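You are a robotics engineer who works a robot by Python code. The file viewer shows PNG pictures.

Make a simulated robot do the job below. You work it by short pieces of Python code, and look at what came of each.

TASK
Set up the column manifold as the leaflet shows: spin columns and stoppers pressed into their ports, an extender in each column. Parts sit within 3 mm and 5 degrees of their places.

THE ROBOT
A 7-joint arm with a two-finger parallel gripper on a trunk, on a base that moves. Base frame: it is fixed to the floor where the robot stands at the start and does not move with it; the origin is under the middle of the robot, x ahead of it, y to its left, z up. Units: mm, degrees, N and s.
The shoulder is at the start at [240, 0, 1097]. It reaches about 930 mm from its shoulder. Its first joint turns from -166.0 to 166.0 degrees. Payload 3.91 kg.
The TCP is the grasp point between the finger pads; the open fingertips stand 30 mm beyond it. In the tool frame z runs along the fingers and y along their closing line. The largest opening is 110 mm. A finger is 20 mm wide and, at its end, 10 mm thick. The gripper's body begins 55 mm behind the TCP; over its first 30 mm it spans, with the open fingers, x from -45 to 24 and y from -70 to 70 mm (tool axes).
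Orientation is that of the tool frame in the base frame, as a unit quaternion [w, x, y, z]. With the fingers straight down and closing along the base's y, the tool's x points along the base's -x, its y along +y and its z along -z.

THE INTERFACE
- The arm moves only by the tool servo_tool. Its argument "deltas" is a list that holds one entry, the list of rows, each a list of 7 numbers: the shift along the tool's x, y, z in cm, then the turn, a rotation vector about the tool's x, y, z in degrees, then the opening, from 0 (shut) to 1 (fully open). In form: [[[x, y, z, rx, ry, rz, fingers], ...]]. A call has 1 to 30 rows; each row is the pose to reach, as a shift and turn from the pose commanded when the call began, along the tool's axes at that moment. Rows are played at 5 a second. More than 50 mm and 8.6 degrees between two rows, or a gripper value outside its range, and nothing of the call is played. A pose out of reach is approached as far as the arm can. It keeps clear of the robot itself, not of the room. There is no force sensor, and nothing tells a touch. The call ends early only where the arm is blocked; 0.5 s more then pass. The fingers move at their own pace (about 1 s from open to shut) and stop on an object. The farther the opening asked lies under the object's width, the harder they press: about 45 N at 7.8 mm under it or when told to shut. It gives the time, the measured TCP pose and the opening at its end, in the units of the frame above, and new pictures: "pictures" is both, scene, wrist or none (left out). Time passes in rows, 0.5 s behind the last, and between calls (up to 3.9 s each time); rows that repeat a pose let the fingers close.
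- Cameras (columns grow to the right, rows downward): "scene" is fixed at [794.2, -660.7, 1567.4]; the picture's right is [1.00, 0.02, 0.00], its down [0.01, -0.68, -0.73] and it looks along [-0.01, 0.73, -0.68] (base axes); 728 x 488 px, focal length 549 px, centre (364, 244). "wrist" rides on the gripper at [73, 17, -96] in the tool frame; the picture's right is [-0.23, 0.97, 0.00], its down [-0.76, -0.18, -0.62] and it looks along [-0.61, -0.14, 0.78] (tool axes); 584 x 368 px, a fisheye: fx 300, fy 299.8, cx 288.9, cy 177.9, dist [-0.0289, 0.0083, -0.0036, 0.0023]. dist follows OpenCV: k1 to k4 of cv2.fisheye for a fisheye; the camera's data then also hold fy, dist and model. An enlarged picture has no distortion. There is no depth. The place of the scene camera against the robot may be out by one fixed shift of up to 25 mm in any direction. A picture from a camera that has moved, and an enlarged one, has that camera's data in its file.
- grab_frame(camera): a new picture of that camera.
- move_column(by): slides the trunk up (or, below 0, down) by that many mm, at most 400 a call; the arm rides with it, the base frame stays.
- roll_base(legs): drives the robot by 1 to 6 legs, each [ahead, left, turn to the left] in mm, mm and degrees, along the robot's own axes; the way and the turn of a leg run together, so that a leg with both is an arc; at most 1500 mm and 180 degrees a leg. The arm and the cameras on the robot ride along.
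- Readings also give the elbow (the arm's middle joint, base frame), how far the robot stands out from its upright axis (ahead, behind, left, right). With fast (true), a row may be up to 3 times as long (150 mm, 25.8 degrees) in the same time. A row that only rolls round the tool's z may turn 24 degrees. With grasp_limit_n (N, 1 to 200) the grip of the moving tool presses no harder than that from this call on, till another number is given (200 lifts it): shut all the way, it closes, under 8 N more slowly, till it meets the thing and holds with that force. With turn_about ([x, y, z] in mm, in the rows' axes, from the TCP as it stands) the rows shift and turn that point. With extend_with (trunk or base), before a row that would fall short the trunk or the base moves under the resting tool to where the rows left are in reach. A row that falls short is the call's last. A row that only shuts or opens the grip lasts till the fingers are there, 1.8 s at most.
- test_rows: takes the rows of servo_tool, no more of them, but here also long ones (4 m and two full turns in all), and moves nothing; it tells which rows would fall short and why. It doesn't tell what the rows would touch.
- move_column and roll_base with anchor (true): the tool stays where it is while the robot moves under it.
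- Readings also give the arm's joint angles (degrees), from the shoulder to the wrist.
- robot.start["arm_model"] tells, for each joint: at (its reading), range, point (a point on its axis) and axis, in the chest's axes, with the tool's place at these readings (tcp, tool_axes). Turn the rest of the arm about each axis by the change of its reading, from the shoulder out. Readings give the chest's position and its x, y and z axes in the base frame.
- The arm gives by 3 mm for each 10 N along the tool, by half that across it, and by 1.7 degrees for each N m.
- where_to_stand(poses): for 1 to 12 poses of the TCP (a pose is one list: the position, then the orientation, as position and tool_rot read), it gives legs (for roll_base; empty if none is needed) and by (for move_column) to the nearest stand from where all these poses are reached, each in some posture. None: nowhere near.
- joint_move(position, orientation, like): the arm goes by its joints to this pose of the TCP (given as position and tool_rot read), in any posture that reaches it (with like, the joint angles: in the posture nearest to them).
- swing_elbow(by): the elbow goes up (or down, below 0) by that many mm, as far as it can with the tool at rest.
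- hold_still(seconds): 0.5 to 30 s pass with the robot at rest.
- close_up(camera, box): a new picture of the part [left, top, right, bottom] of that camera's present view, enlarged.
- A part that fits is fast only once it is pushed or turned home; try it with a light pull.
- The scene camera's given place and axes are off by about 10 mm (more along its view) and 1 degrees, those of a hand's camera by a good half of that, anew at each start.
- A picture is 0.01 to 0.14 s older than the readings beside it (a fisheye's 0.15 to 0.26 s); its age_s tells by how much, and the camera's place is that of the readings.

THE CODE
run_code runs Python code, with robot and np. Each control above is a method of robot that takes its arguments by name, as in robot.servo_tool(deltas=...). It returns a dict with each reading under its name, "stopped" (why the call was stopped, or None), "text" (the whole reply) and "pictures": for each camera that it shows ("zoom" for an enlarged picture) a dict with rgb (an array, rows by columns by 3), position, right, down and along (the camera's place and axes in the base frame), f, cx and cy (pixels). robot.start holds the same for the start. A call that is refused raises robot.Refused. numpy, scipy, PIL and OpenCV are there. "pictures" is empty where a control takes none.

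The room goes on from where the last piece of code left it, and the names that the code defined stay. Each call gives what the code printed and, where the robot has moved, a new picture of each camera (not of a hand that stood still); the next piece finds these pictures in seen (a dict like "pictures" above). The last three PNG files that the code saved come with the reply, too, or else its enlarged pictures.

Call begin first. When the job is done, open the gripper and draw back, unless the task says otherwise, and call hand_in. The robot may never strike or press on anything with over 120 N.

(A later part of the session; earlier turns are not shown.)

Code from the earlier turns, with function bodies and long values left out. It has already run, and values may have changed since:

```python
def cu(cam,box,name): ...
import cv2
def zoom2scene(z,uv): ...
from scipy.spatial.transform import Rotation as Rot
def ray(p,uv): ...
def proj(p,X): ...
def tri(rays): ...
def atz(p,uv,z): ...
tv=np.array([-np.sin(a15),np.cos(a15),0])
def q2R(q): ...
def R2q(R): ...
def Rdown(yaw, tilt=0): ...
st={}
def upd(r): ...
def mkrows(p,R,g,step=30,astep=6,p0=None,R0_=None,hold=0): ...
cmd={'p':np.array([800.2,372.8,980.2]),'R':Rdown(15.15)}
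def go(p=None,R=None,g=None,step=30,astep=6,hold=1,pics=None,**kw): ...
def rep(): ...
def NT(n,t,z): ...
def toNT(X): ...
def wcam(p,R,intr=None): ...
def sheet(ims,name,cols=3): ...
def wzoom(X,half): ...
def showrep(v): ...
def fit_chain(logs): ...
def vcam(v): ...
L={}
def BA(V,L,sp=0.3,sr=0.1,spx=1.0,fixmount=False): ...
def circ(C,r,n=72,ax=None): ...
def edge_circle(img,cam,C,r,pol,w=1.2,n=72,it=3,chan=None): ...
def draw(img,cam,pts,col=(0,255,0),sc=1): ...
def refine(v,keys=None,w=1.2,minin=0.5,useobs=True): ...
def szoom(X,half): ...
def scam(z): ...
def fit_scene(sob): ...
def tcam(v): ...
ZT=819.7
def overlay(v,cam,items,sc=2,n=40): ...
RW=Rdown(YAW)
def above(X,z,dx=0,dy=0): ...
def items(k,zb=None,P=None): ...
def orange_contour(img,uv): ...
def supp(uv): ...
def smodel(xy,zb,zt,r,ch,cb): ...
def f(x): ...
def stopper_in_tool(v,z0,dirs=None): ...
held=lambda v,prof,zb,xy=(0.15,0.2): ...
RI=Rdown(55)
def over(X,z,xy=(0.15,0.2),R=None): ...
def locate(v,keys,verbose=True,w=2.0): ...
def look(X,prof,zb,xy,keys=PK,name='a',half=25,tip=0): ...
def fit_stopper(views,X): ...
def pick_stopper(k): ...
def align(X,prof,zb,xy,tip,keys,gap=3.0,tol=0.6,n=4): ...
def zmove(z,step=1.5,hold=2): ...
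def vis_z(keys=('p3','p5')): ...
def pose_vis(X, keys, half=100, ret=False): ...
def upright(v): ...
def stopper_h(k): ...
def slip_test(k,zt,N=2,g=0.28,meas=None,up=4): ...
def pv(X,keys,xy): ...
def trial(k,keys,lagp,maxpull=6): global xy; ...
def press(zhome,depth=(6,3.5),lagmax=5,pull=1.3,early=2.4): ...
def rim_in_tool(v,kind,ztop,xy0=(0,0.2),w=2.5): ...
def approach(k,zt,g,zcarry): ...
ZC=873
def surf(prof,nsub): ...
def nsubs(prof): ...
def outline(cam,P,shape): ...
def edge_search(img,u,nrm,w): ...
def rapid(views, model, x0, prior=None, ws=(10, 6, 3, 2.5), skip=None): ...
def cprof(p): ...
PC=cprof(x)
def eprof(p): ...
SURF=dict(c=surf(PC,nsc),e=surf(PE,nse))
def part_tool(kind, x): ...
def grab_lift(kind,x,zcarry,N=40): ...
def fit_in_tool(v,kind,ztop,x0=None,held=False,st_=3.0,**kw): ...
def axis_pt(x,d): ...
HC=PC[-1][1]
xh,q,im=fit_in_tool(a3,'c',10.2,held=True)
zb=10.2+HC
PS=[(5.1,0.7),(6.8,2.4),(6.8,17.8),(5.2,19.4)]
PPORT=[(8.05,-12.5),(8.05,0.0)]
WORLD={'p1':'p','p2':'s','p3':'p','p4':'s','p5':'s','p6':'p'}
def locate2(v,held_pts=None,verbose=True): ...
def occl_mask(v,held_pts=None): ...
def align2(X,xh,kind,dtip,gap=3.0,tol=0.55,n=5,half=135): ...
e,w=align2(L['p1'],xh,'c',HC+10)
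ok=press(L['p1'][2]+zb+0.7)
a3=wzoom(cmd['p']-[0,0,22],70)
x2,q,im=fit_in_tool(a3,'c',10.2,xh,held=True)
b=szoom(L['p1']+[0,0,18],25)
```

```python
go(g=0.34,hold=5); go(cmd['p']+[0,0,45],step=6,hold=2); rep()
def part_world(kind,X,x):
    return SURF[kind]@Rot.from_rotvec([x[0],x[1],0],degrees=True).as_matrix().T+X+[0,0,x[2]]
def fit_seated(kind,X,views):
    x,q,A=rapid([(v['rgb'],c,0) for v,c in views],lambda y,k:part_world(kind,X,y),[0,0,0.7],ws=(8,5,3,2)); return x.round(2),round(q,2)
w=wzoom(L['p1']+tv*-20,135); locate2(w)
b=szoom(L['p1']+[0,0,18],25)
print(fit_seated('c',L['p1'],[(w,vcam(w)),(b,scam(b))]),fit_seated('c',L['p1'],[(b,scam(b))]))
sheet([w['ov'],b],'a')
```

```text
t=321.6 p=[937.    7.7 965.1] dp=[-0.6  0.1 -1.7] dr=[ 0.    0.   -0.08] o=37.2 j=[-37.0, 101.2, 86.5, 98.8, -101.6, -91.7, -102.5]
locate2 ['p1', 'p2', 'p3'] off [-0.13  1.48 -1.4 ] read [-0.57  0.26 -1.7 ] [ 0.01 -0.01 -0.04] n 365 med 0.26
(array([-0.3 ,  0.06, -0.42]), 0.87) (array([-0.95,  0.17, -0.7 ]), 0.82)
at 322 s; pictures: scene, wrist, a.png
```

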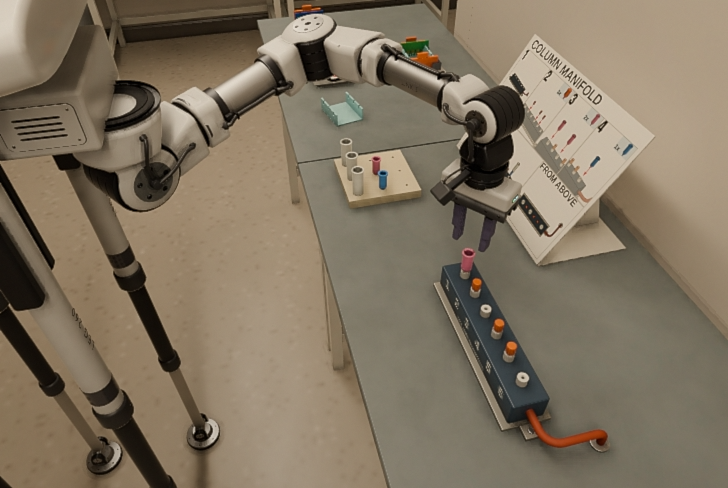

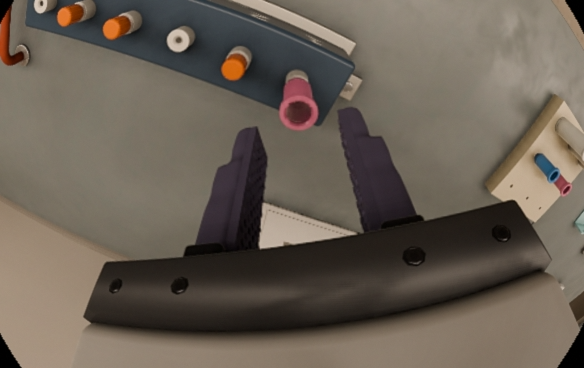

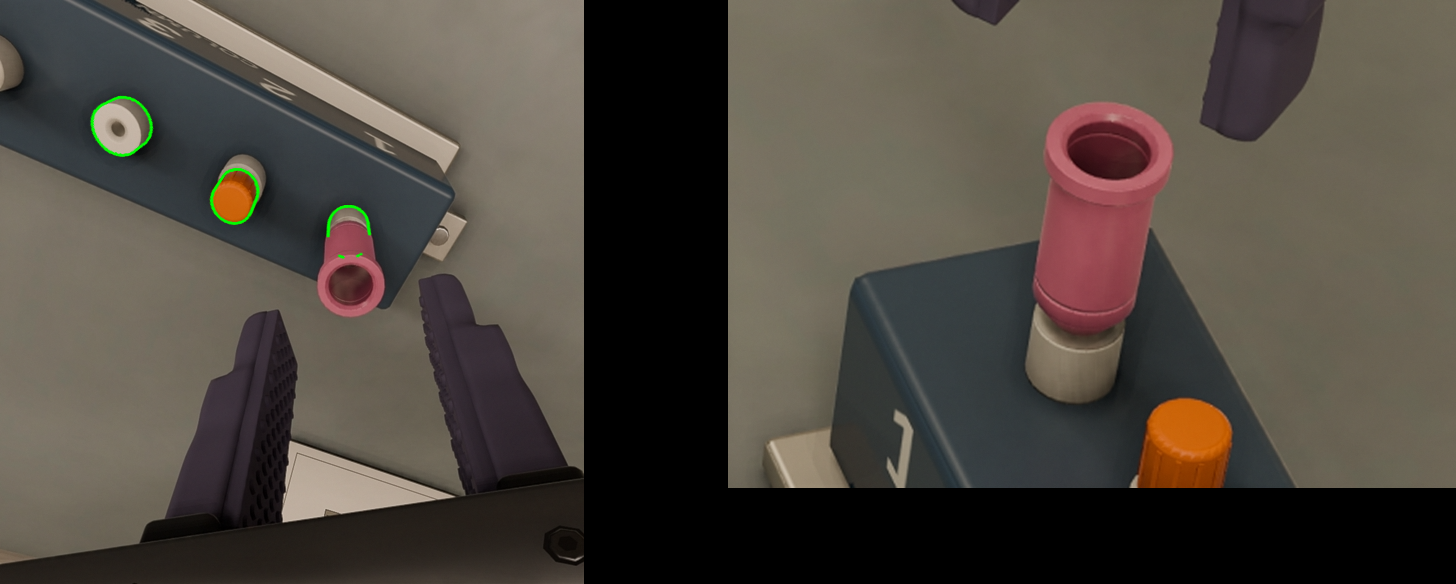

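```python
go([cmd['p'][0],cmd['p'][1],922.6],step=7,hold=3); rep()
for i in range(6):
    a=wzoom(cmd['p']-[0,0,22],70); x,q,im=fit_in_tool(a,'c',10.2); print(x.round(2),round(q,2))
    if abs(x[1]-.2)<0.25 and abs(x[0])<1.2: break
    go(cmd['p']+0.6*RI@np.array([x[0]*0.5,x[1]-0.2,0]),hold=2)
go(g=0.0,hold=6,grasp_limit_n=25); rep()
def pulltest(z0,ups=(0.8,1.4,1.9)):
    r0=st['p'][2]
    for u in ups:
        zmove(z0+u,step=0.7,hold=1)
        if abs(st['p'][2]-r0)>0.3: print('MOVED',st['p'][2]-r0); return False
    print('held'); return True
z0=cmd['p'][2]
ok=pulltest(z0)
zmove(z0-3,step=1.5,hold=1); zmove(z0-0.3,step=1.5,hold=1)
b=szoom(L['p1']+[0,0,18],25); sheet([im,b],'a')
```

```text
t=323.8 p=[936.8   7.3 922.2] dp=[-0.8 -0.3 -0.4] dr=[ 0.    0.   -0.08] o=37.2 j=[-36.9, 98.4, 90.1, 99.9, -98.3, -88.5, -103.1]
[-0.02  0.48 10.2   0.52  0.62] 0.78
[ 0.15  0.72 10.2   0.41 -0.1 ] 0.71
[ 1.01  0.09 10.2   0.1  -0.12] 0.7
t=327.7 p=[937.4   8.9 924. ] dp=[0.2 1.1 1.4] dr=[ 0.05  0.15 -0.13] o=20.6 j=[-36.9, 98.4, 90.1, 99.9, -98.3, -88.6, -103.0]
  cmd 923.4 read 924.0 lag 0.6 dxy [0.5 1. ] dr [ 0.05  0.15 -0.13] o 20.6
  cmd 924.0 read 924.0 lag 0.0 dxy [0.5 1. ] dr [ 0.05  0.15 -0.13] o 20.6
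  cmd 924.5 read 924.2 lag -0.3 dxy [-0.8  0.8] dr [-0.05 -0.15 -0.13] o 20.6
held
  cmd 919.6 read 922.2 lag 2.6 dxy [-0.6  0.9] dr [ 0.05 -0.1  -0.13] o 20.6
  cmd 922.3 read 922.2 lag -0.1 dxy [-0.5  0.7] dr [ 0.1   0.05 -0.08] o 20.6
at 332 s; pictures: scene, wrist, a.png
```

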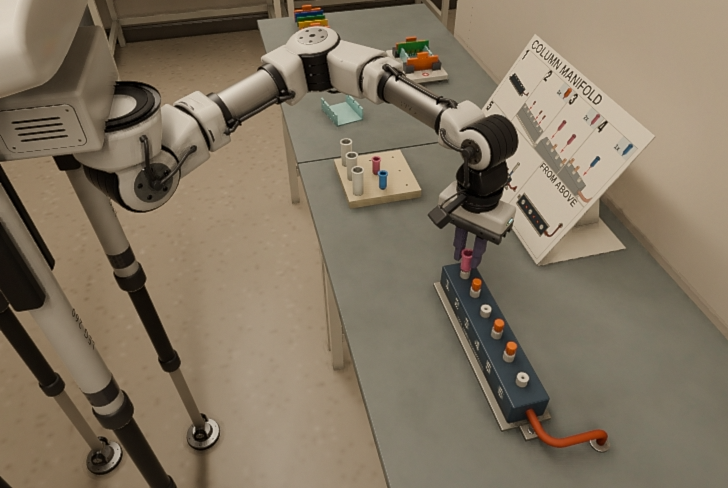

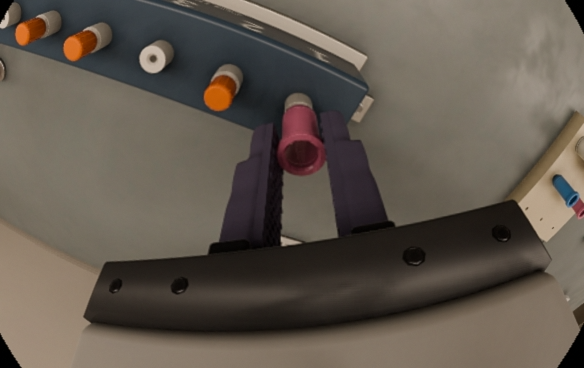

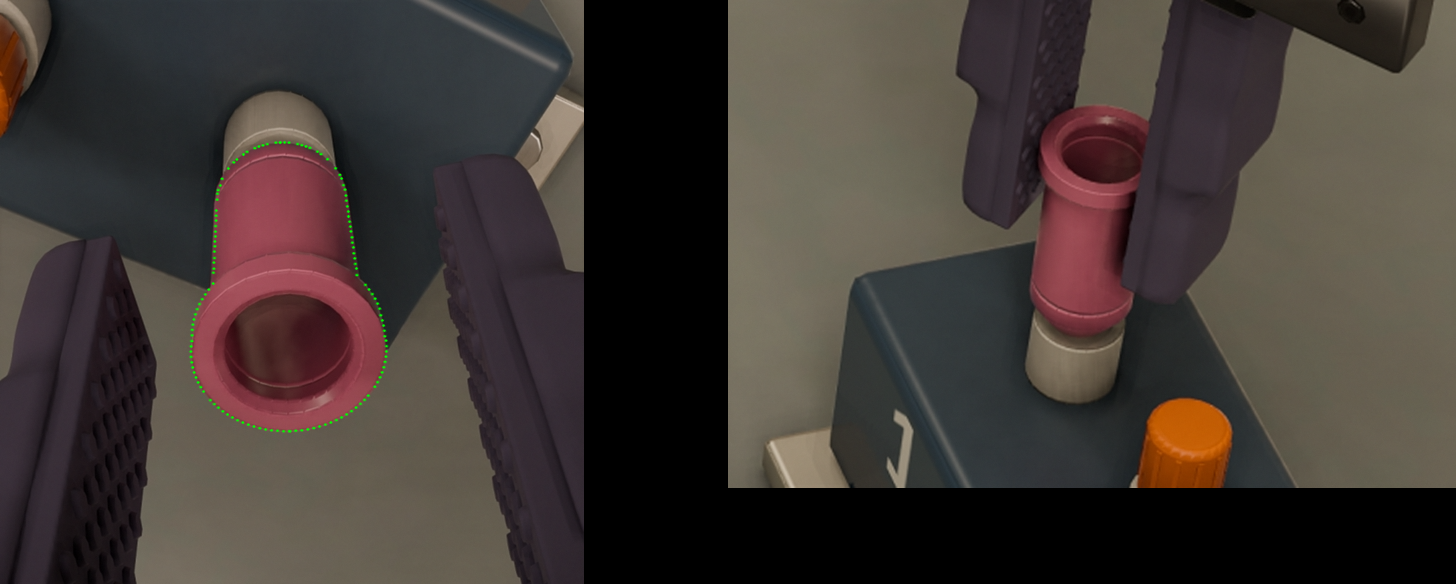

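```python
bflush=b
def col_h(k,b=None):
    # height of the column's cone edge over the port, from the scene view
    if b is None: b=szoom(L[k]+[0,0,18],25)
    c=scam(b); skip=lambda P,cam:(P[:,2]>L[k][2]+9)|(P[:,0]>L[k][0]+5)
    x,q,A=rapid([(b['rgb'],c,0)],lambda y,kk:part_world('c',L[k],[0,0,y[0]])+[y[1],0,0],[0,0],ws=(6,4,2),skip=skip)
    return x.round(2),b
print('loose',col_h('p1',bflush)[0])
go(g=0.0,hold=2,grasp_limit_n=40)
zmove(cmd['p'][2]+20,step=2)
a3=wzoom(cmd['p']-[0,0,22],70); xh,q,im=fit_in_tool(a3,'c',10.6,held=True); print(xh.round(2),q,axis_pt(xh,HC+10).round(2))
def press(zhome,depth=(6,3.5),lagmax=5,pull=1.0,early=2.4):
    for d in depth:
        lag=zmove(zhome+d)
        if lag>early: print('resists early'); zmove(cmd['p'][2]+6,step=2); return False
    for i in range(10):
        lag=zmove(cmd['p'][2]-1.5,step=0.75)
        if lag>lagmax-0.5: break
    z0=st['p'][2]; print('stop at',z0,'expected',round(zhome,1)); z0=(z0+zhome)/2 if abs(z0-zhome)<1.6 else z0
    r0=st['p'].copy()
    zmove(z0-1.0,step=1.2,hold=1)
    zmove(z0+pull,step=0.6); mv=np.abs(st['p']-r0).max()
    print('pull: reading changed by',round(mv,2))
    zmove(z0-2.5,step=1.2,hold=1); zmove(z0-0.7,step=1,hold=1)
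    return mv<0.35 and np.abs(st['p']-r0).max()<0.35
e,w=align2(L['p1'],xh,'c',HC+10,tol=0.45)
ok=press(L['p1'][2]+10.6+HC+0.2); print(ok)
h,b=col_h('p1'); print(h); sheet([bflush,b],'a')
```

```text
loose [-1.01 -0.55]
  cmd 942.3 read 942.2 lag -0.1 dxy [-0.2 -0.3] dr [ 0.05 -0.1  -0.08] o 20.2
[ 0.64  0.19 10.6   0.39 -0.85] 0.6623376623376623 [-0.14 -0.17 62.84]
locate2 ['p1', 'p2', 'p3'] off [-0.76 -0.1  -0.37] read [-1.67 -0.42 -0.39] [ 0.01 -0.03 -0.02] n 307 med 0.26
  tip err [-0.9  -0.75  3.13]
locate2 ['p1', 'p2', 'p3'] off [-0.98  0.24 -0.36] read [-2.94  0.17 -0.39] [ 0.02 -0.03 -0.02] n 308 med 0.25
  tip err [-0.48  0.12  3.14]
locate2 ['p1', 'p2', 'p3'] off [-1.33  0.3  -0.37] read [-3.28  0.25 -0.39] [ 0.01 -0.03 -0.02] n 307 med 0.26
  tip err [-0.48  0.09  3.13]
locate2 ['p1', 'p2', 'p3'] off [-1.67  0.37 -0.38] read [-3.62  0.31 -0.39] [ 0.02 -0.03 -0.02] n 307 med 0.25
  tip err [-0.49  0.11  3.12]
locate2 ['p1', 'p2', 'p3'] off [-0.86  0.28 -0.32] read [-1.42  0.22 -0.29] [ 0.01 -0.03 -0.02] n 313 med 0.25
  tip err [ 0.66 -0.06  3.18]
  cmd 928.6 read 928.9 lag 0.3 dxy [-2.5  0.6] dr [-0.05  0.1  -0.08] o 20.2
  cmd 926.1 read 925.8 lag -0.3 dxy [-1.9  0.3] dr [-0.05  0.1  -0.08] o 20.2
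  cmd 924.6 read 923.7 lag -0.9 dxy [-2.4  0.4] dr [-0.1  -0.05 -0.13] o 20.2
  cmd 923.1 read 923.6 lag 0.5 dxy [-1.5  1. ] dr [-0.    0.26 -0.08] o 20.2
  cmd 921.6 read 923.6 lag 2.0 dxy [-1.5  1. ] dr [ 0.05  0.15 -0.08] o 20.2
  cmd 920.1 read 923.6 lag 3.5 dxy [-1.5  1. ] dr [ 0.05  0.15 -0.08] o 20.2
  cmd 918.6 read 923.6 lag 5.0 dxy [-1.5  1. ] dr [ 0.2   0.11 -0.08] o 20.2
stop at 923.6 expected 922.6
  cmd 922.1 read 923.6 lag 1.5 dxy [-1.5  1. ] dr [ 0.2   0.11 -0.08] o 20.2
  cmd 924.1 read 923.6 lag -0.5 dxy [-1.4  0.9] dr [ 0.15  0.21 -0.08] o 20.2
pull: reading changed by 0.1
  cmd 920.6 read 923.6 lag 3.0 dxy [-1.5  1. ] dr [ 0.2   0.11 -0.08] o 20.2
  cmd 922.4 read 923.6 lag 1.2 dxy [-1.5  1. ] dr [ 0.2   0.11 -0.08] o 20.2
True
[-0.62 -0.06]
at 350 s; pictures: scene, wrist, a.png
```

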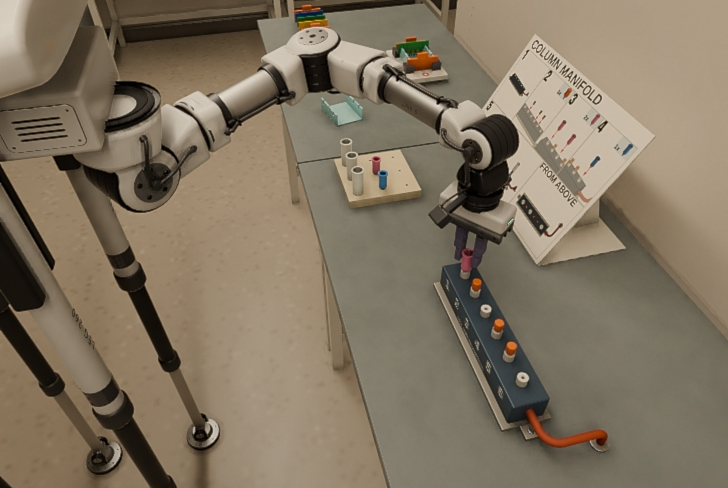

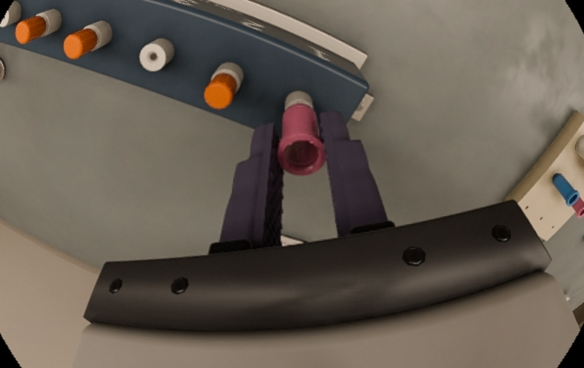

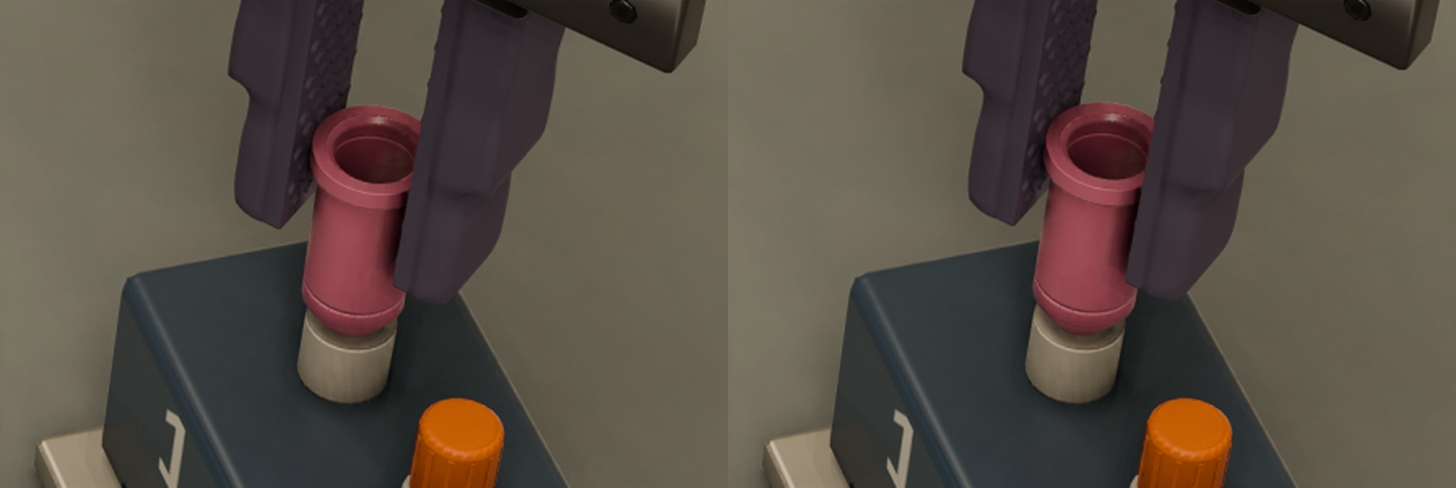

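```python
go(g=0.34,hold=5); go(cmd['p']+[0,0,50],step=6,hold=2); rep()
h,b1=col_h('p1'); print('p1',h)
WORLD['p1']='c'
def approach(k,zt,g,zcarry):
    kind=k[0]; H=SURF[kind][-1,0,2]; htop=ZT+H
    go([cmd['p'][0],cmd['p'][1],max(cmd['p'][2],zcarry)],g=g,hold=0)
    go(above(L[k],zcarry),RW,step=35,hold=0)
    go(above(L[k],htop+42),step=20,hold=3); rep()
    a=wzoom(L[k],60); x,r,inl=rim_in_tool(a,kind,cmd['p'][2]-L[k][2]); print('hover',x.round(2),round(r,2),round(inl,2))
    assert np.hypot(*x)<4 and inl>0.4
    go(np.array([cmd['p'][0],cmd['p'][1],zt])+0.6*RW@np.array([x[0],x[1]-0.2,0]),step=7,hold=3); rep()
    for i in range(6):
        ztop=(cmd['p'][2]+st['p'][2])/2-0.3-htop
        a=wzoom(cmd['p']-[0,0,22 if kind=='c' else 30],70 if kind=='c' else 85); x,q,im=fit_in_tool(a,kind,ztop); print('in tool',x.round(2),round(q,2))
        assert np.hypot(*x[:2])<4
        if abs(x[1]-.2)<0.35 and abs(x[0])<1.2: break
        go(cmd['p']+0.7*RW@np.array([x[0]*0.6,x[1]-0.2,0]),hold=2)
    return im,x
im0,x=approach('c1',ZC,0.34,980)
xh,im1,im2=grab_lift('c',x,995)
sheet([im0,im1,im2],'a')
```

```text
t=354.2 p=[939.    8.  971.2] dp=[ 0.3 -0.6 -1.2] dr=[ 0.2   0.11 -0.08] o=37.5 j=[-36.8, 101.1, 85.9, 98.3, -101.6, -92.5, -102.4]
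p1 [-0.67  0.01]
t=359.6 p=[774.4 348.  903.9] dp=[-0.4 -1.2 -0. ] dr=[ 0.02 -0.11 -0.07] o=37.5 j=[-82.4, 92.4, 85.8, 103.8, -93.4, -93.4, -23.2]
hover [0.73 1.46] 6.41 0.6
t=361.3 p=[774.5 351.4 873.4] dp=[0.3 1.6 0.4] dr=[ 0.02 -0.11 -0.07] o=37.5 j=[-82.4, 89.8, 88.2, 103.8, -90.2, -91.7, -23.0]
in tool [ 0.95 -0.5  10.95  0.01 -0.01] 0.66
in tool [-0.43  0.13 11.25  0.07  0.07] 0.65
t=364.4 p=[773.3 348.9 874. ] dp=[-0.6 -0.3  1. ] dr=[ 0.02 -0.11 -0.07] o=20.7 j=[-82.6, 89.7, 88.2, 104.1, -90.2, -91.7, -23.1]
gripped [-0.49  0.23 11.25  0.27  0.16] 0.71
t=369.4 p=[772.1 349.  995.3] dp=[-1.8 -0.2  0.3] dr=[ 0.02 -0.11 -0.07] o=20.7 j=[-81.5, 97.5, 77.6, 100.6, -99.8, -100.5, -22.4]
lifted [-0.39  0.25 11.25  0.56 -0.41] 0.78
at 369 s; pictures: scene, wrist, a.png
```

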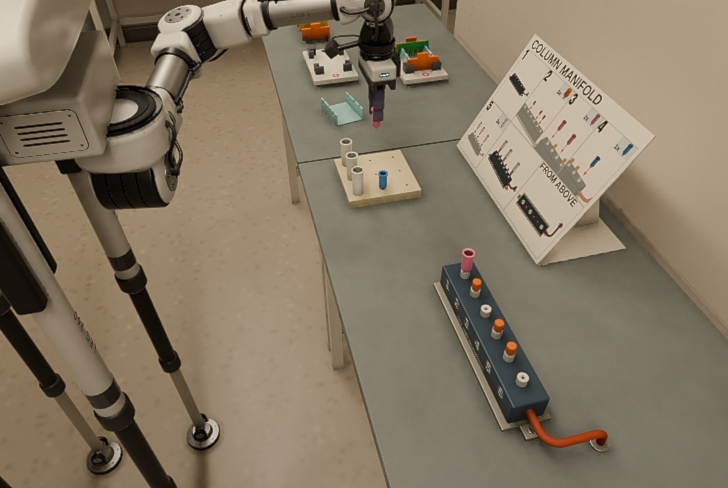

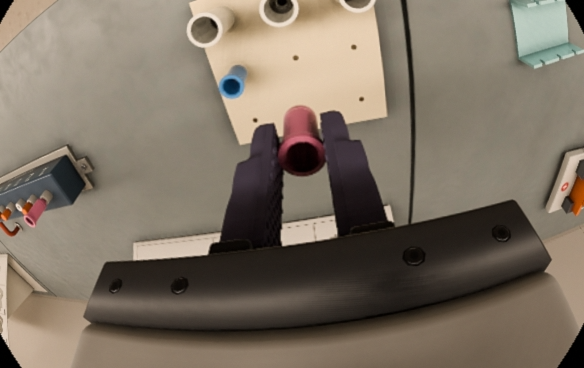

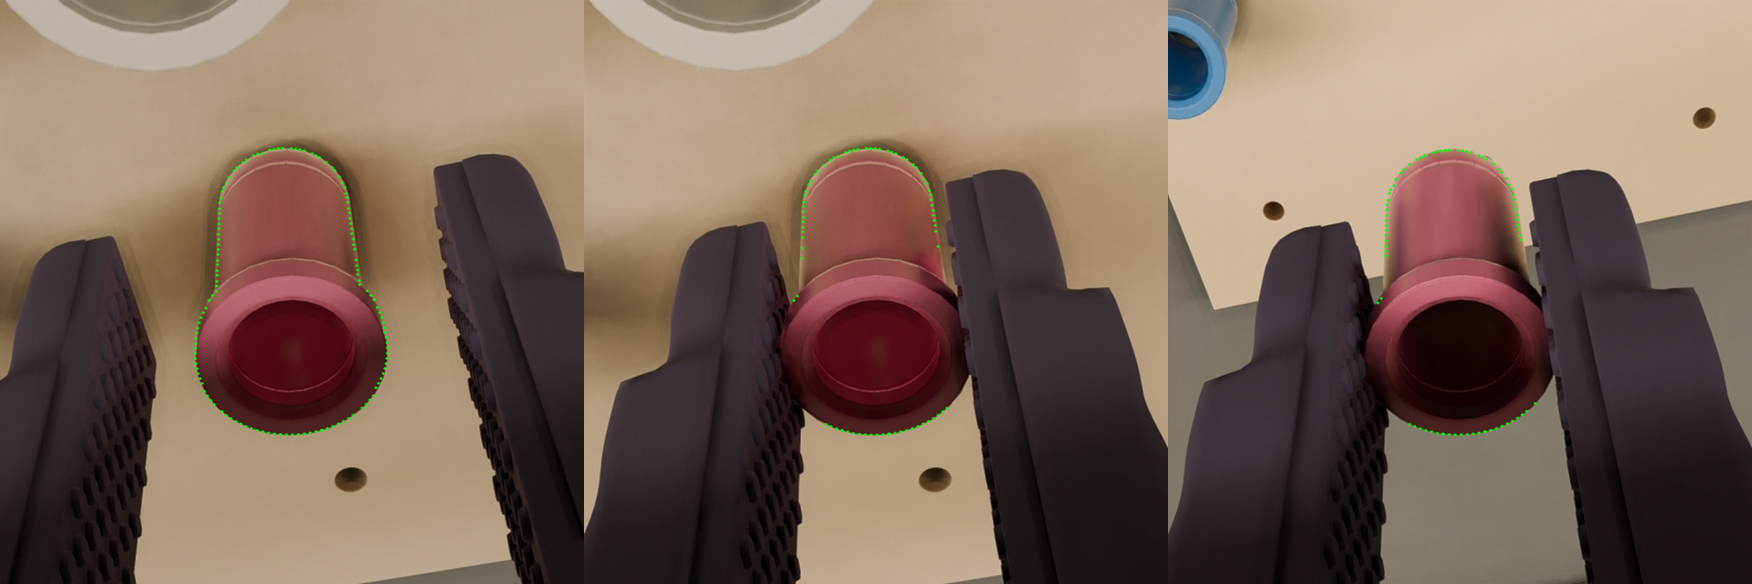

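```python
SURF['C']=SURF['c']; WORLD['p1']='C'
def to_port(k,xh):
    go(over(L[k],995),RI,step=22,hold=1)
    go(over(L[k],945),step=10,hold=2); rep()
    a3=wzoom(cmd['p']-[0,0,22],70); xh,q,im=fit_in_tool(a3,'c',xh[2],xh,held=True); print(xh.round(2),q,axis_pt(xh,HC+10).round(2))
    w=wzoom(L[k],135); locate2(w,part_tool('c',xh)); e=w['bp']+w['bR']@axis_pt(xh,HC+10)-L[k]; print(toNT(e).round(2))
    go(cmd['p']-0.8*np.array([e[0],e[1],0]),hold=0)
    e,w=align2(L[k],xh,'c',HC+10,tol=0.55,n=4)
    b=szoom(L[k]+[0,0,12],25); sheet([w['ov'],b],'a')
    return xh
xh=to_port('p3',xh)
```

```text
t=375.8 p=[962.5 -76.  944.9] dp=[-0.   0.1 -0.1] dr=[ 0.15 -0.05 -0.23] o=20.7 j=[-24.4, 102.6, 91.1, 92.2, -102.5, -88.6, -107.6]
[-0.5   0.25 11.25  0.3   0.04] 0.6710526315789473 [-0.46 -0.03 63.5 ]
locate2 ['p1', 'p2', 'p3', 'p4', 'p5'] off [0.41 0.48 0.41] read [-0.02  0.11 -0.1 ] [ 0.08  0.01 -0.17] n 522 med 0.25
[ 1.04  0.78 12.36]
locate2 ['p1', 'p2', 'p3', 'p4', 'p5'] off [ 0.21  0.97 -0.5 ] read [-1.38  0.29 -1.35] [ 0.09  0.01 -0.16] n 473 med 0.27
  tip err [0.01 0.65 3.  ]
locate2 ['p1', 'p2', 'p3', 'p4', 'p5'] off [-0.03  0.7  -0.92] read [-0.44 -0.03 -0.45] [ 0.05  0.01 -0.18] n 470 med 0.26
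  tip err [-0.24 -0.11  2.58]
at 378 s; pictures: scene, wrist, a.png
```

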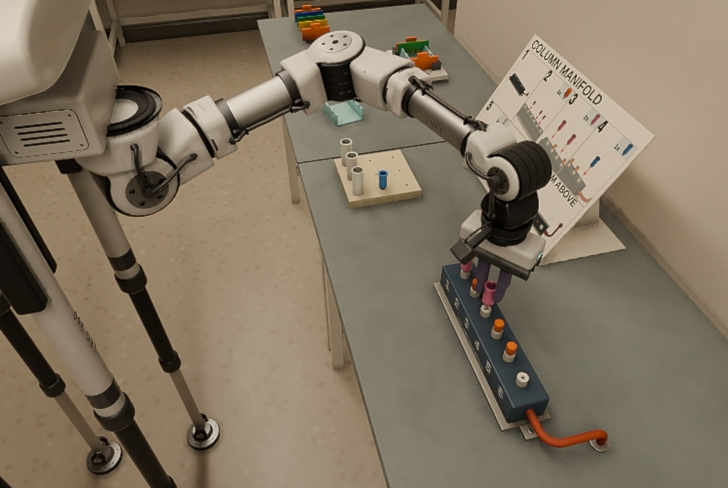

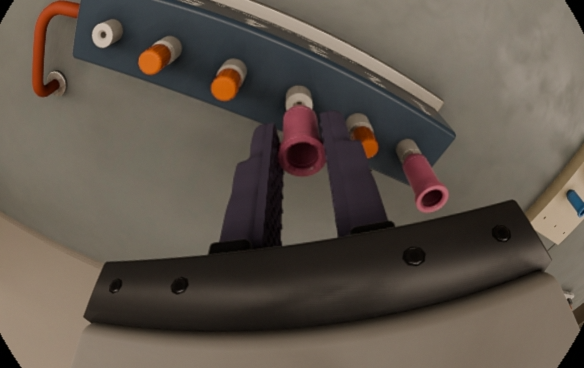

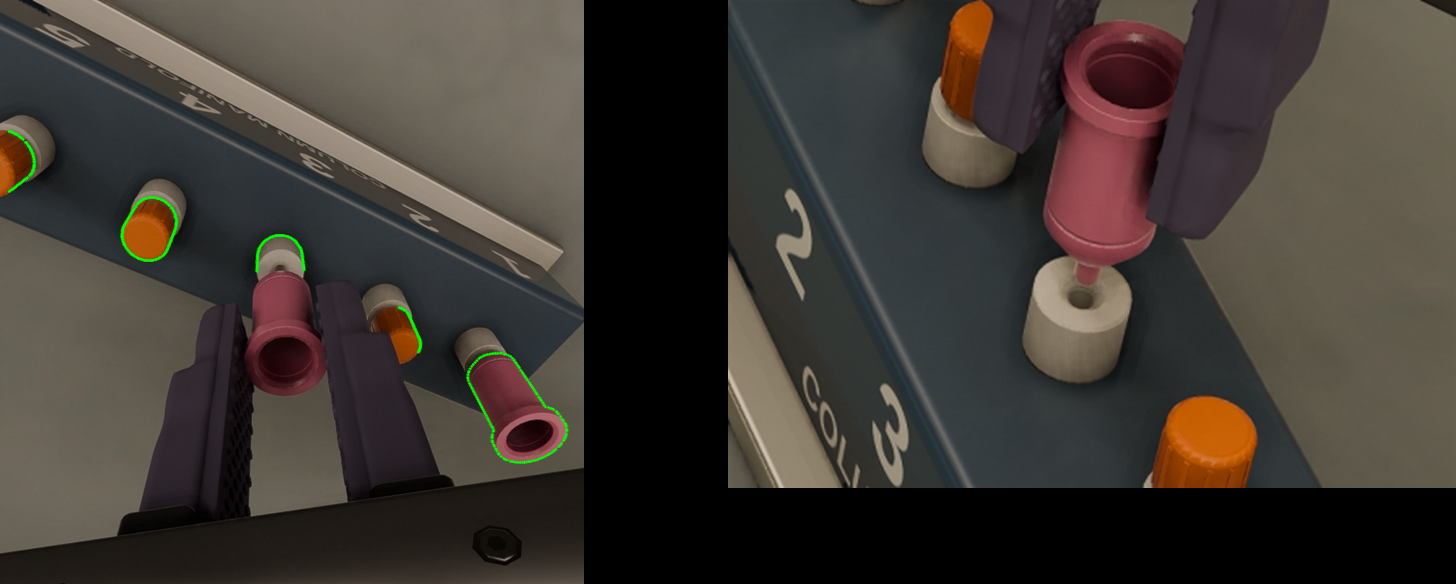

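```python
def seat_column(k,xh):
    ok=press(L[k][2]+xh[2]+HC+0.2); print(ok)
    h,b=col_h(k); print('held in hand',h)
    if ok:
        go(g=0.34,hold=5); go(cmd['p']+[0,0,55],step=6,hold=2); rep()
        h,b1=col_h(k); print('released',h); WORLD[k]='C'
        sheet([b,b1],'a')
    else: sheet([b],'a')
seat_column('p3',xh)
```

```text
cmd 929.3 read 928.6 lag -0.7 dxy [-0.4  0.6] dr [ 0.15 -0.05 -0.23] o 20.7
  cmd 926.8 read 927.4 lag 0.6 dxy [-0.9  0.6] dr [ 0.15 -0.05 -0.23] o 20.7
  cmd 925.3 read 925.8 lag 0.5 dxy [-0.6  0.4] dr [ 0.15 -0.05 -0.23] o 20.7
  cmd 923.8 read 924.3 lag 0.5 dxy [-1.4  0.3] dr [ 0.15 -0.05 -0.23] o 20.7
  cmd 922.3 read 923.0 lag 0.7 dxy [0.  0.6] dr [ 0.15 -0.05 -0.23] o 20.7
  cmd 920.8 read 923.0 lag 2.2 dxy [0.  0.6] dr [ 0.15 -0.05 -0.23] o 20.7
  cmd 919.3 read 923.0 lag 3.7 dxy [0.  0.6] dr [ 0.15 -0.05 -0.23] o 20.7
  cmd 917.8 read 923.0 lag 5.2 dxy [-0.1  0.6] dr [ 0.21 -0.15 -0.23] o 20.7
stop at 923.0 expected 923.3
  cmd 922.1 read 923.0 lag 0.9 dxy [0.  0.6] dr [ 0.15 -0.05 -0.23] o 20.7
  cmd 924.1 read 923.0 lag -1.1 dxy [-0.1  0.6] dr [ 0.21 -0.15 -0.23] o 20.7
pull: reading changed by 0.0
  cmd 920.6 read 923.0 lag 2.4 dxy [-0.2  0.6] dr [ 0.26  0.   -0.08] o 20.7
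  cmd 922.4 read 923.0 lag 0.6 dxy [-0.1  0.6] dr [ 0.15 -0.05 -0.08] o 20.7
True
held in hand [-0.37  0.03]
t=394.2 p=[960.9 -78.6 977.6] dp=[-1.1 -1.2  0.2] dr=[ 0.15 -0.05 -0.08] o=37.5 j=[-24.2, 104.9, 88.7, 91.2, -104.8, -91.0, -107.3]
released [-0.38  0.12]
at 394 s; pictures: scene, wrist, a.png
```

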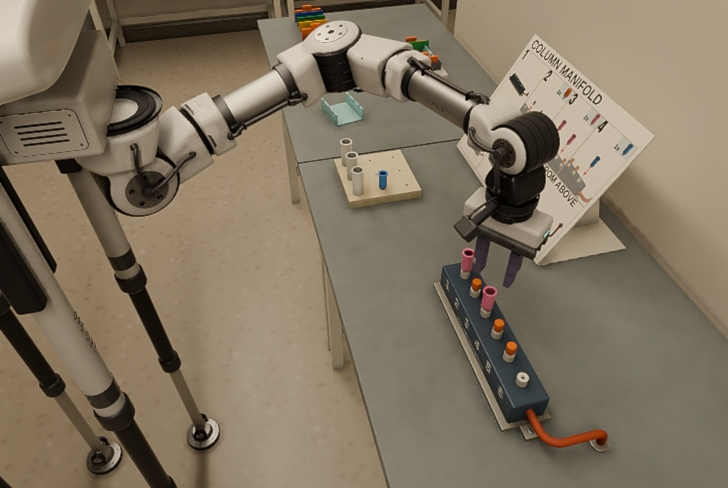

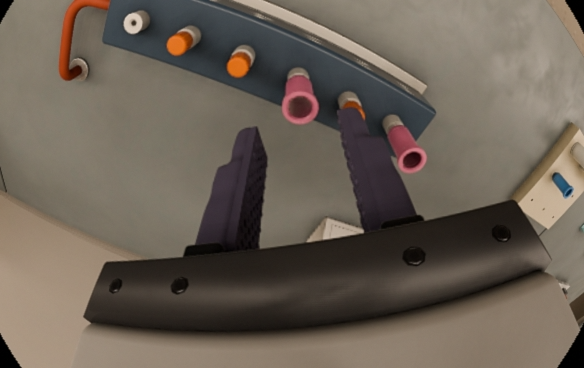

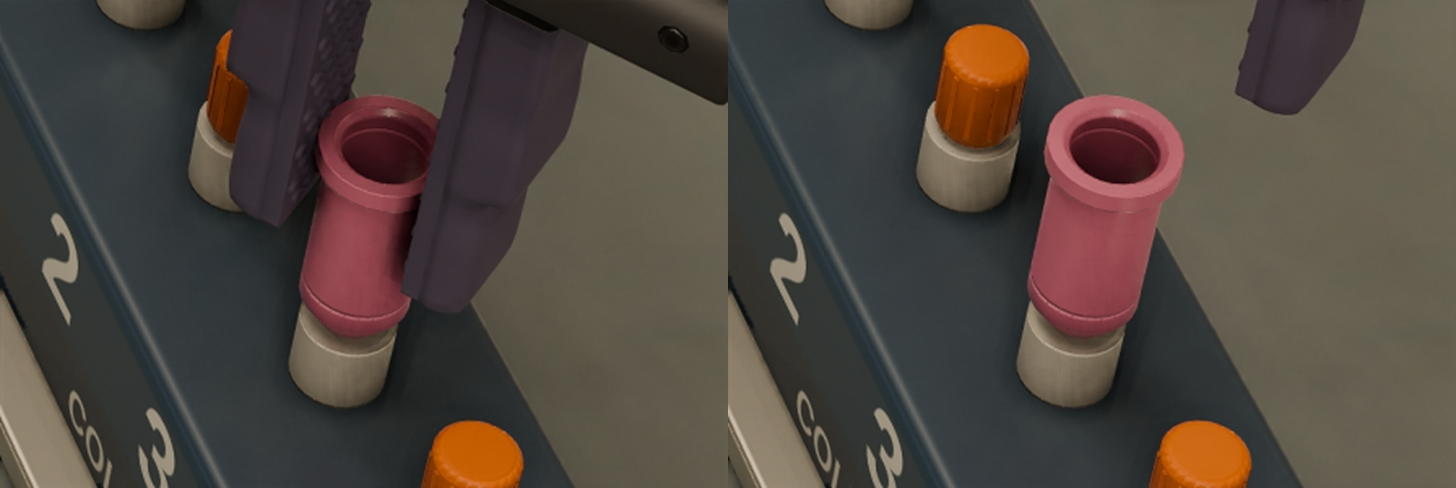

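```python
im0,x=approach('c0',ZC,0.34,985)
xh,im1,im2=grab_lift('c',x,995)
sheet([im0,im1,im2],'b')
xh=to_port('p6',xh)
```

```text
t=399.6 p=[788.7 295.6 901.7] dp=[-1.7 -0.7 -2.2] dr=[-0.21 -0.15  0.04] o=37.5 j=[-79.2, 93.5, 86.6, 108.8, -94.6, -91.9, -31.4]
hover [-0.61  0.75] 6.49 0.56
t=401.3 p=[788.9 297.4 872.7] dp=[-1.8  0.7 -0.3] dr=[-0.21 -0.15  0.04] o=37.5 j=[-79.3, 91.1, 89.1, 109.1, -91.4, -90.3, -31.5]
in tool [-0.26  0.1  10.6  -0.35  0.62] 0.74
t=403.5 p=[788.9 297.3 872.8] dp=[-1.8  0.6 -0.2] dr=[-0.21 -0.15  0.04] o=20.5 j=[-79.3, 91.1, 89.1, 109.1, -91.4, -90.3, -31.5]
gripped [ 0.02  0.1  10.6  -0.6   0.43] 0.68
t=407.1 p=[789.3 298.1 994. ] dp=[-1.4  1.4 -1. ] dr=[-0.21 -0.15  0.04] o=20.5 j=[-78.4, 99.7, 77.6, 105.0, -102.9, -99.1, -30.4]
lifted [ 0.08  0.24 10.6   0.1  -0.01] 0.81
t=414.1 p=[ 997.5 -201.5  945.5] dp=[-2.2  1.2  0.5] dr=[-0.25 -0.26 -0.13] o=20.5 j=[-4.3, 104.2, 95.2, 75.0, -105.1, -88.4, -110.1]
[ 0.02  0.14 10.6  -0.58  0.32] 0.7083333333333334 [ 0.31  0.67 62.85]
locate2 ['p3', 'p4', 'p5', 'p6'] off [ 0.49  1.48 -0.37] read [-1.85  1.71  0.5 ] [-0.05 -0.04  0.02] n 354 med 0.27
[ 0.09  1.67 11.99]
locate2 ['p3', 'p4', 'p5', 'p6'] off [ 0.57  0.87 -0.21] read [-1.19  0.61  0.16] [-0.03 -0.03  0.03] n 337 med 0.28
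  tip err [ 0.09 -0.25  3.29]
at 416 s; pictures: scene, wrist, b.png, a.png
```

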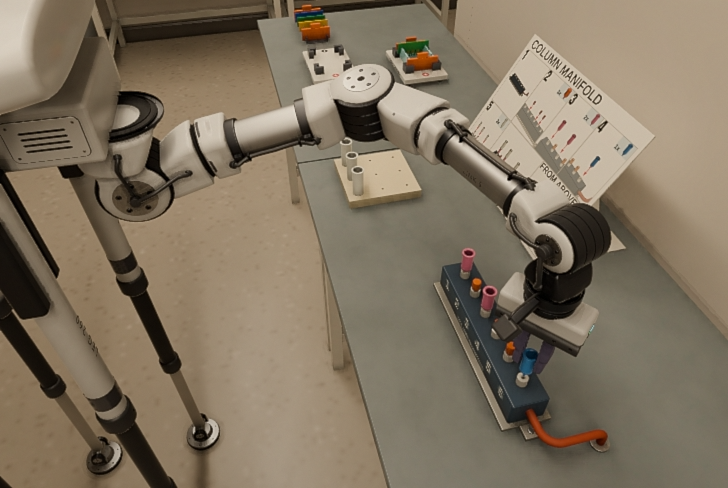

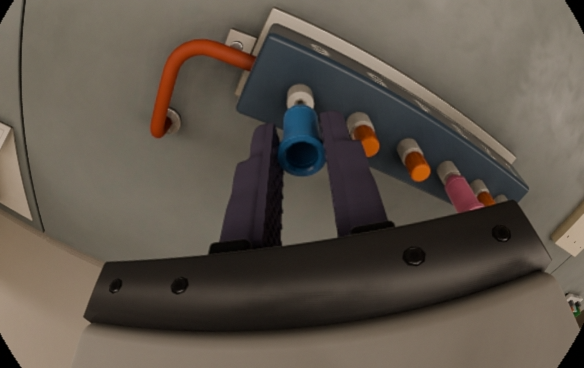

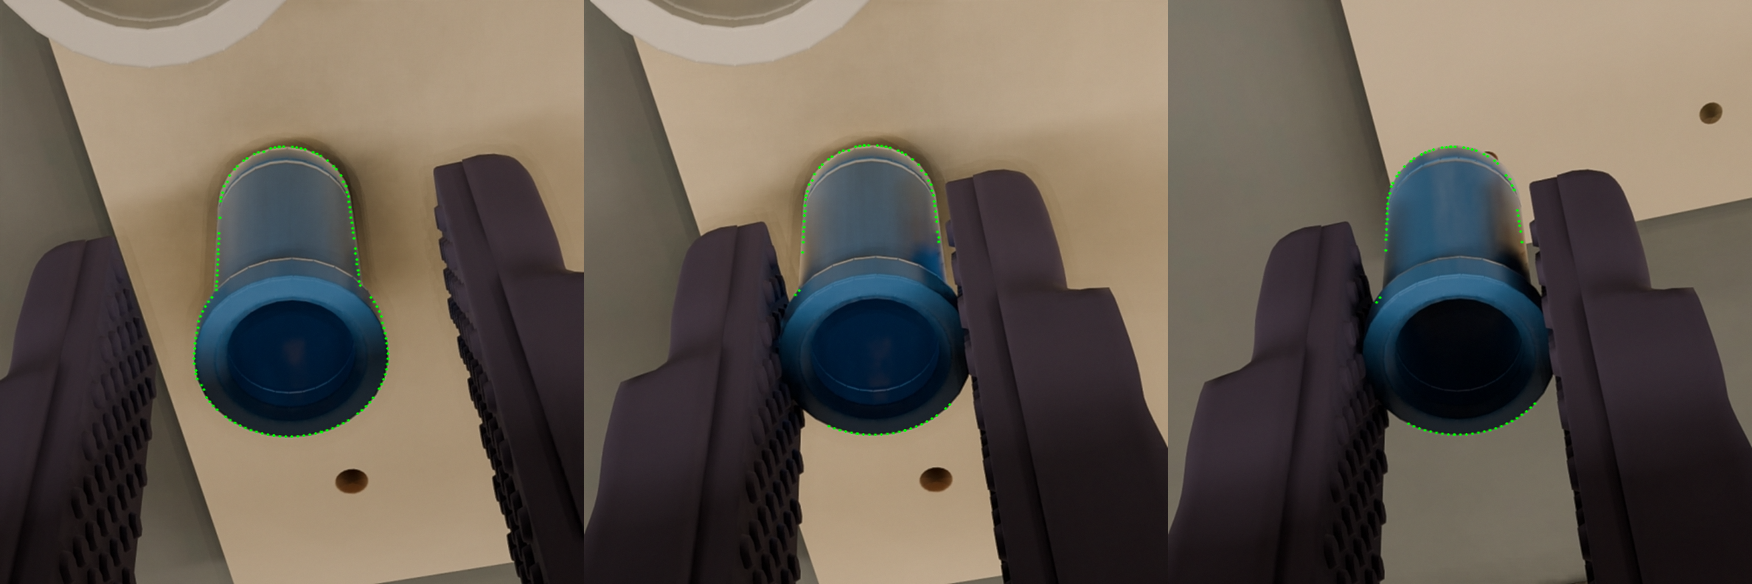

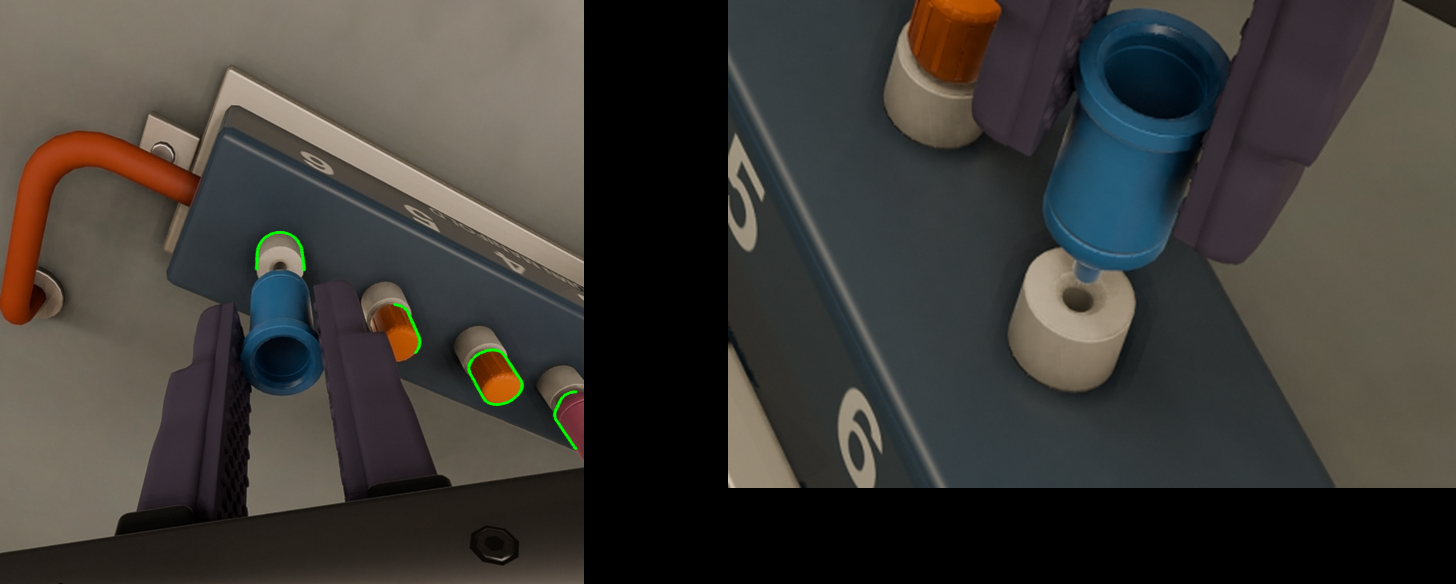

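```python
seat_column('p6',xh)
```

```text
cmd 928.8 read 928.6 lag -0.2 dxy [-1.   0.1] dr [-0.25 -0.26 -0.13] o 20.5
  cmd 926.3 read 925.7 lag -0.6 dxy [0.  0.6] dr [-0.05 -0.15 -0.13] o 20.5
  cmd 924.8 read 924.1 lag -0.7 dxy [-1.9  0.6] dr [-0.15 -0.21 -0.08] o 20.5
  cmd 923.3 read 923.0 lag -0.3 dxy [-0.6  0. ] dr [-0.15 -0.21 -0.08] o 20.5
  cmd 921.8 read 921.5 lag -0.3 dxy [-1.   0.2] dr [-0.31 -0.16 -0.08] o 20.5
  cmd 920.3 read 921.6 lag 1.3 dxy [-0.9  0.4] dr [-0.35 -0.31 -0.08] o 20.5
  cmd 918.8 read 921.6 lag 2.8 dxy [-1.   0.5] dr [-0.35 -0.31 -0.08] o 20.5
  cmd 917.3 read 921.6 lag 4.3 dxy [-1.   0.5] dr [-0.35 -0.31 -0.08] o 20.5
  cmd 915.8 read 921.6 lag 5.8 dxy [-1.   0.5] dr [-0.3  -0.42 -0.08] o 20.5
stop at 921.6 expected 922.8
  cmd 921.2 read 921.6 lag 0.4 dxy [-1.   0.3] dr [-0.2  -0.36 -0.08] o 20.5
  cmd 923.2 read 921.9 lag -1.3 dxy [-0.7  0.3] dr [ 0.    0.   -0.08] o 20.5
pull: reading changed by 0.4
  cmd 919.7 read 921.8 lag 2.1 dxy [-0.8  0.4] dr [-0.1  -0.05 -0.23] o 20.5
  cmd 921.5 read 921.8 lag 0.3 dxy [-0.8  0.4] dr [-0.1  -0.05 -0.23] o 20.5
False
held in hand [-0.87  0.64]
at 429 s; pictures: scene, wrist, a.png
```

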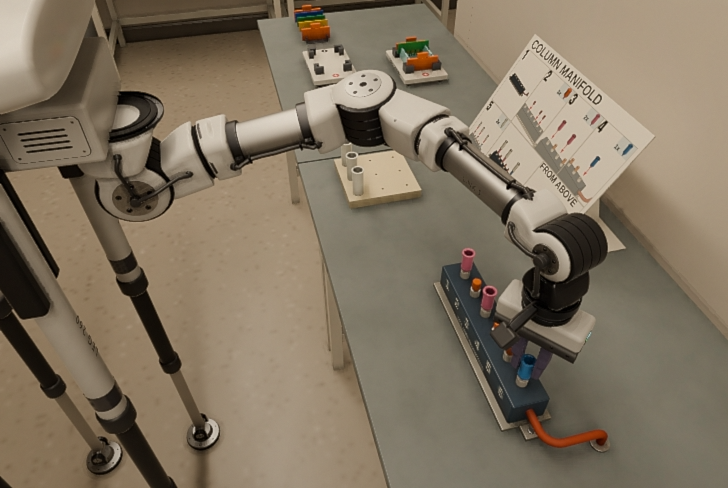

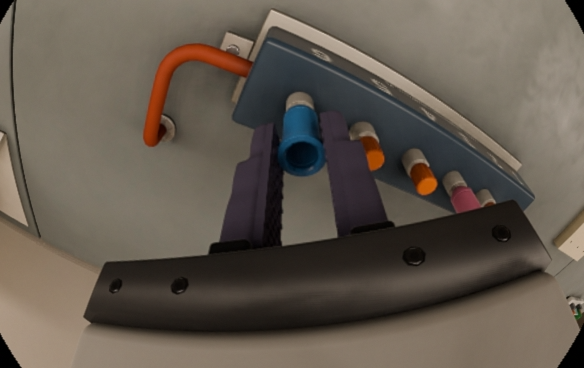

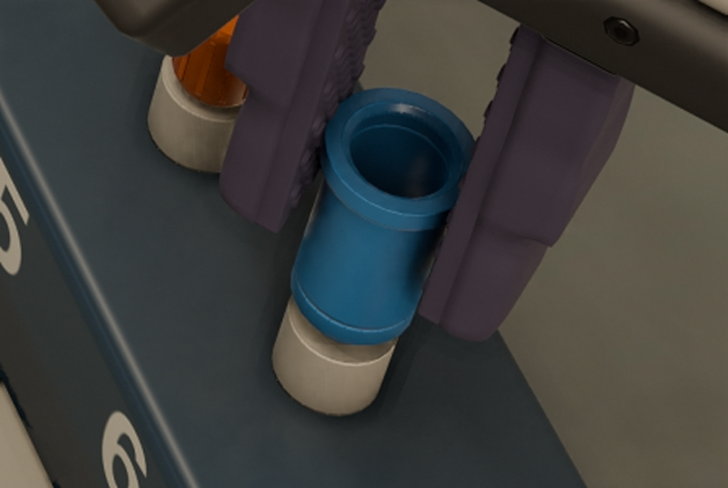

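```python
for z in (922.3,922.8,923.3,923.8,924.3,924.8,925.4): zmove(z,step=0.6,hold=1)
zmove(943,step=2)
a3=wzoom(cmd['p']-[0,0,22],70); x2,q,im=fit_in_tool(a3,'c',xh[2],xh,held=True); print(x2.round(2),q,axis_pt(x2,HC+10).round(2))
w=wzoom(L['p6'],135); locate2(w,part_tool('c',x2))
b=szoom(L['p6']+[0,0,30],25); b['bp']=w['bp']
xy=axis_pt(x2,HC+10)[:2]
sheet([im,overlay(b,scam(b),held(b,PC+[(2,-8),(1,-10)],x2[2]+HC,xy),1,16)],'a')
```

```text
cmd 922.3 read 921.8 lag -0.5 dxy [-0.8  0.4] dr [-0.1  -0.05 -0.23] o 20.5
  cmd 922.8 read 921.8 lag -1.0 dxy [-0.7  0.4] dr [-0.1  -0.05 -0.23] o 20.5
  cmd 923.3 read 921.8 lag -1.5 dxy [-0.7  0.4] dr [-0.1  -0.05 -0.23] o 20.5
  cmd 923.8 read 921.9 lag -1.9 dxy [-0.7  0.4] dr [-0.1  -0.05 -0.23] o 20.5
  cmd 924.3 read 921.9 lag -2.4 dxy [-0.7  0.4] dr [-0.1  -0.05 -0.23] o 20.5
  cmd 924.8 read 921.9 lag -2.9 dxy [-0.7  0.4] dr [-0.1  -0.05 -0.23] o 20.5
  cmd 925.4 read 921.9 lag -3.5 dxy [-0.7  0.4] dr [-0.1  -0.05 -0.23] o 20.5
  cmd 943.0 read 942.3 lag -0.7 dxy [-0.2  0.4] dr [ 0.    0.   -0.08] o 20.5
[-0.    0.17 10.6  -0.1   0.17] 0.7333333333333333 [ 0.15  0.26 62.85]
locate2 ['p3', 'p4', 'p5', 'p6'] off [ 0.2   0.86 -0.77] read [-0.22  0.35 -0.7 ] [0.02 0.01 0.  ] n 344 med 0.25
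at 435 s; pictures: scene, wrist, a.png
```

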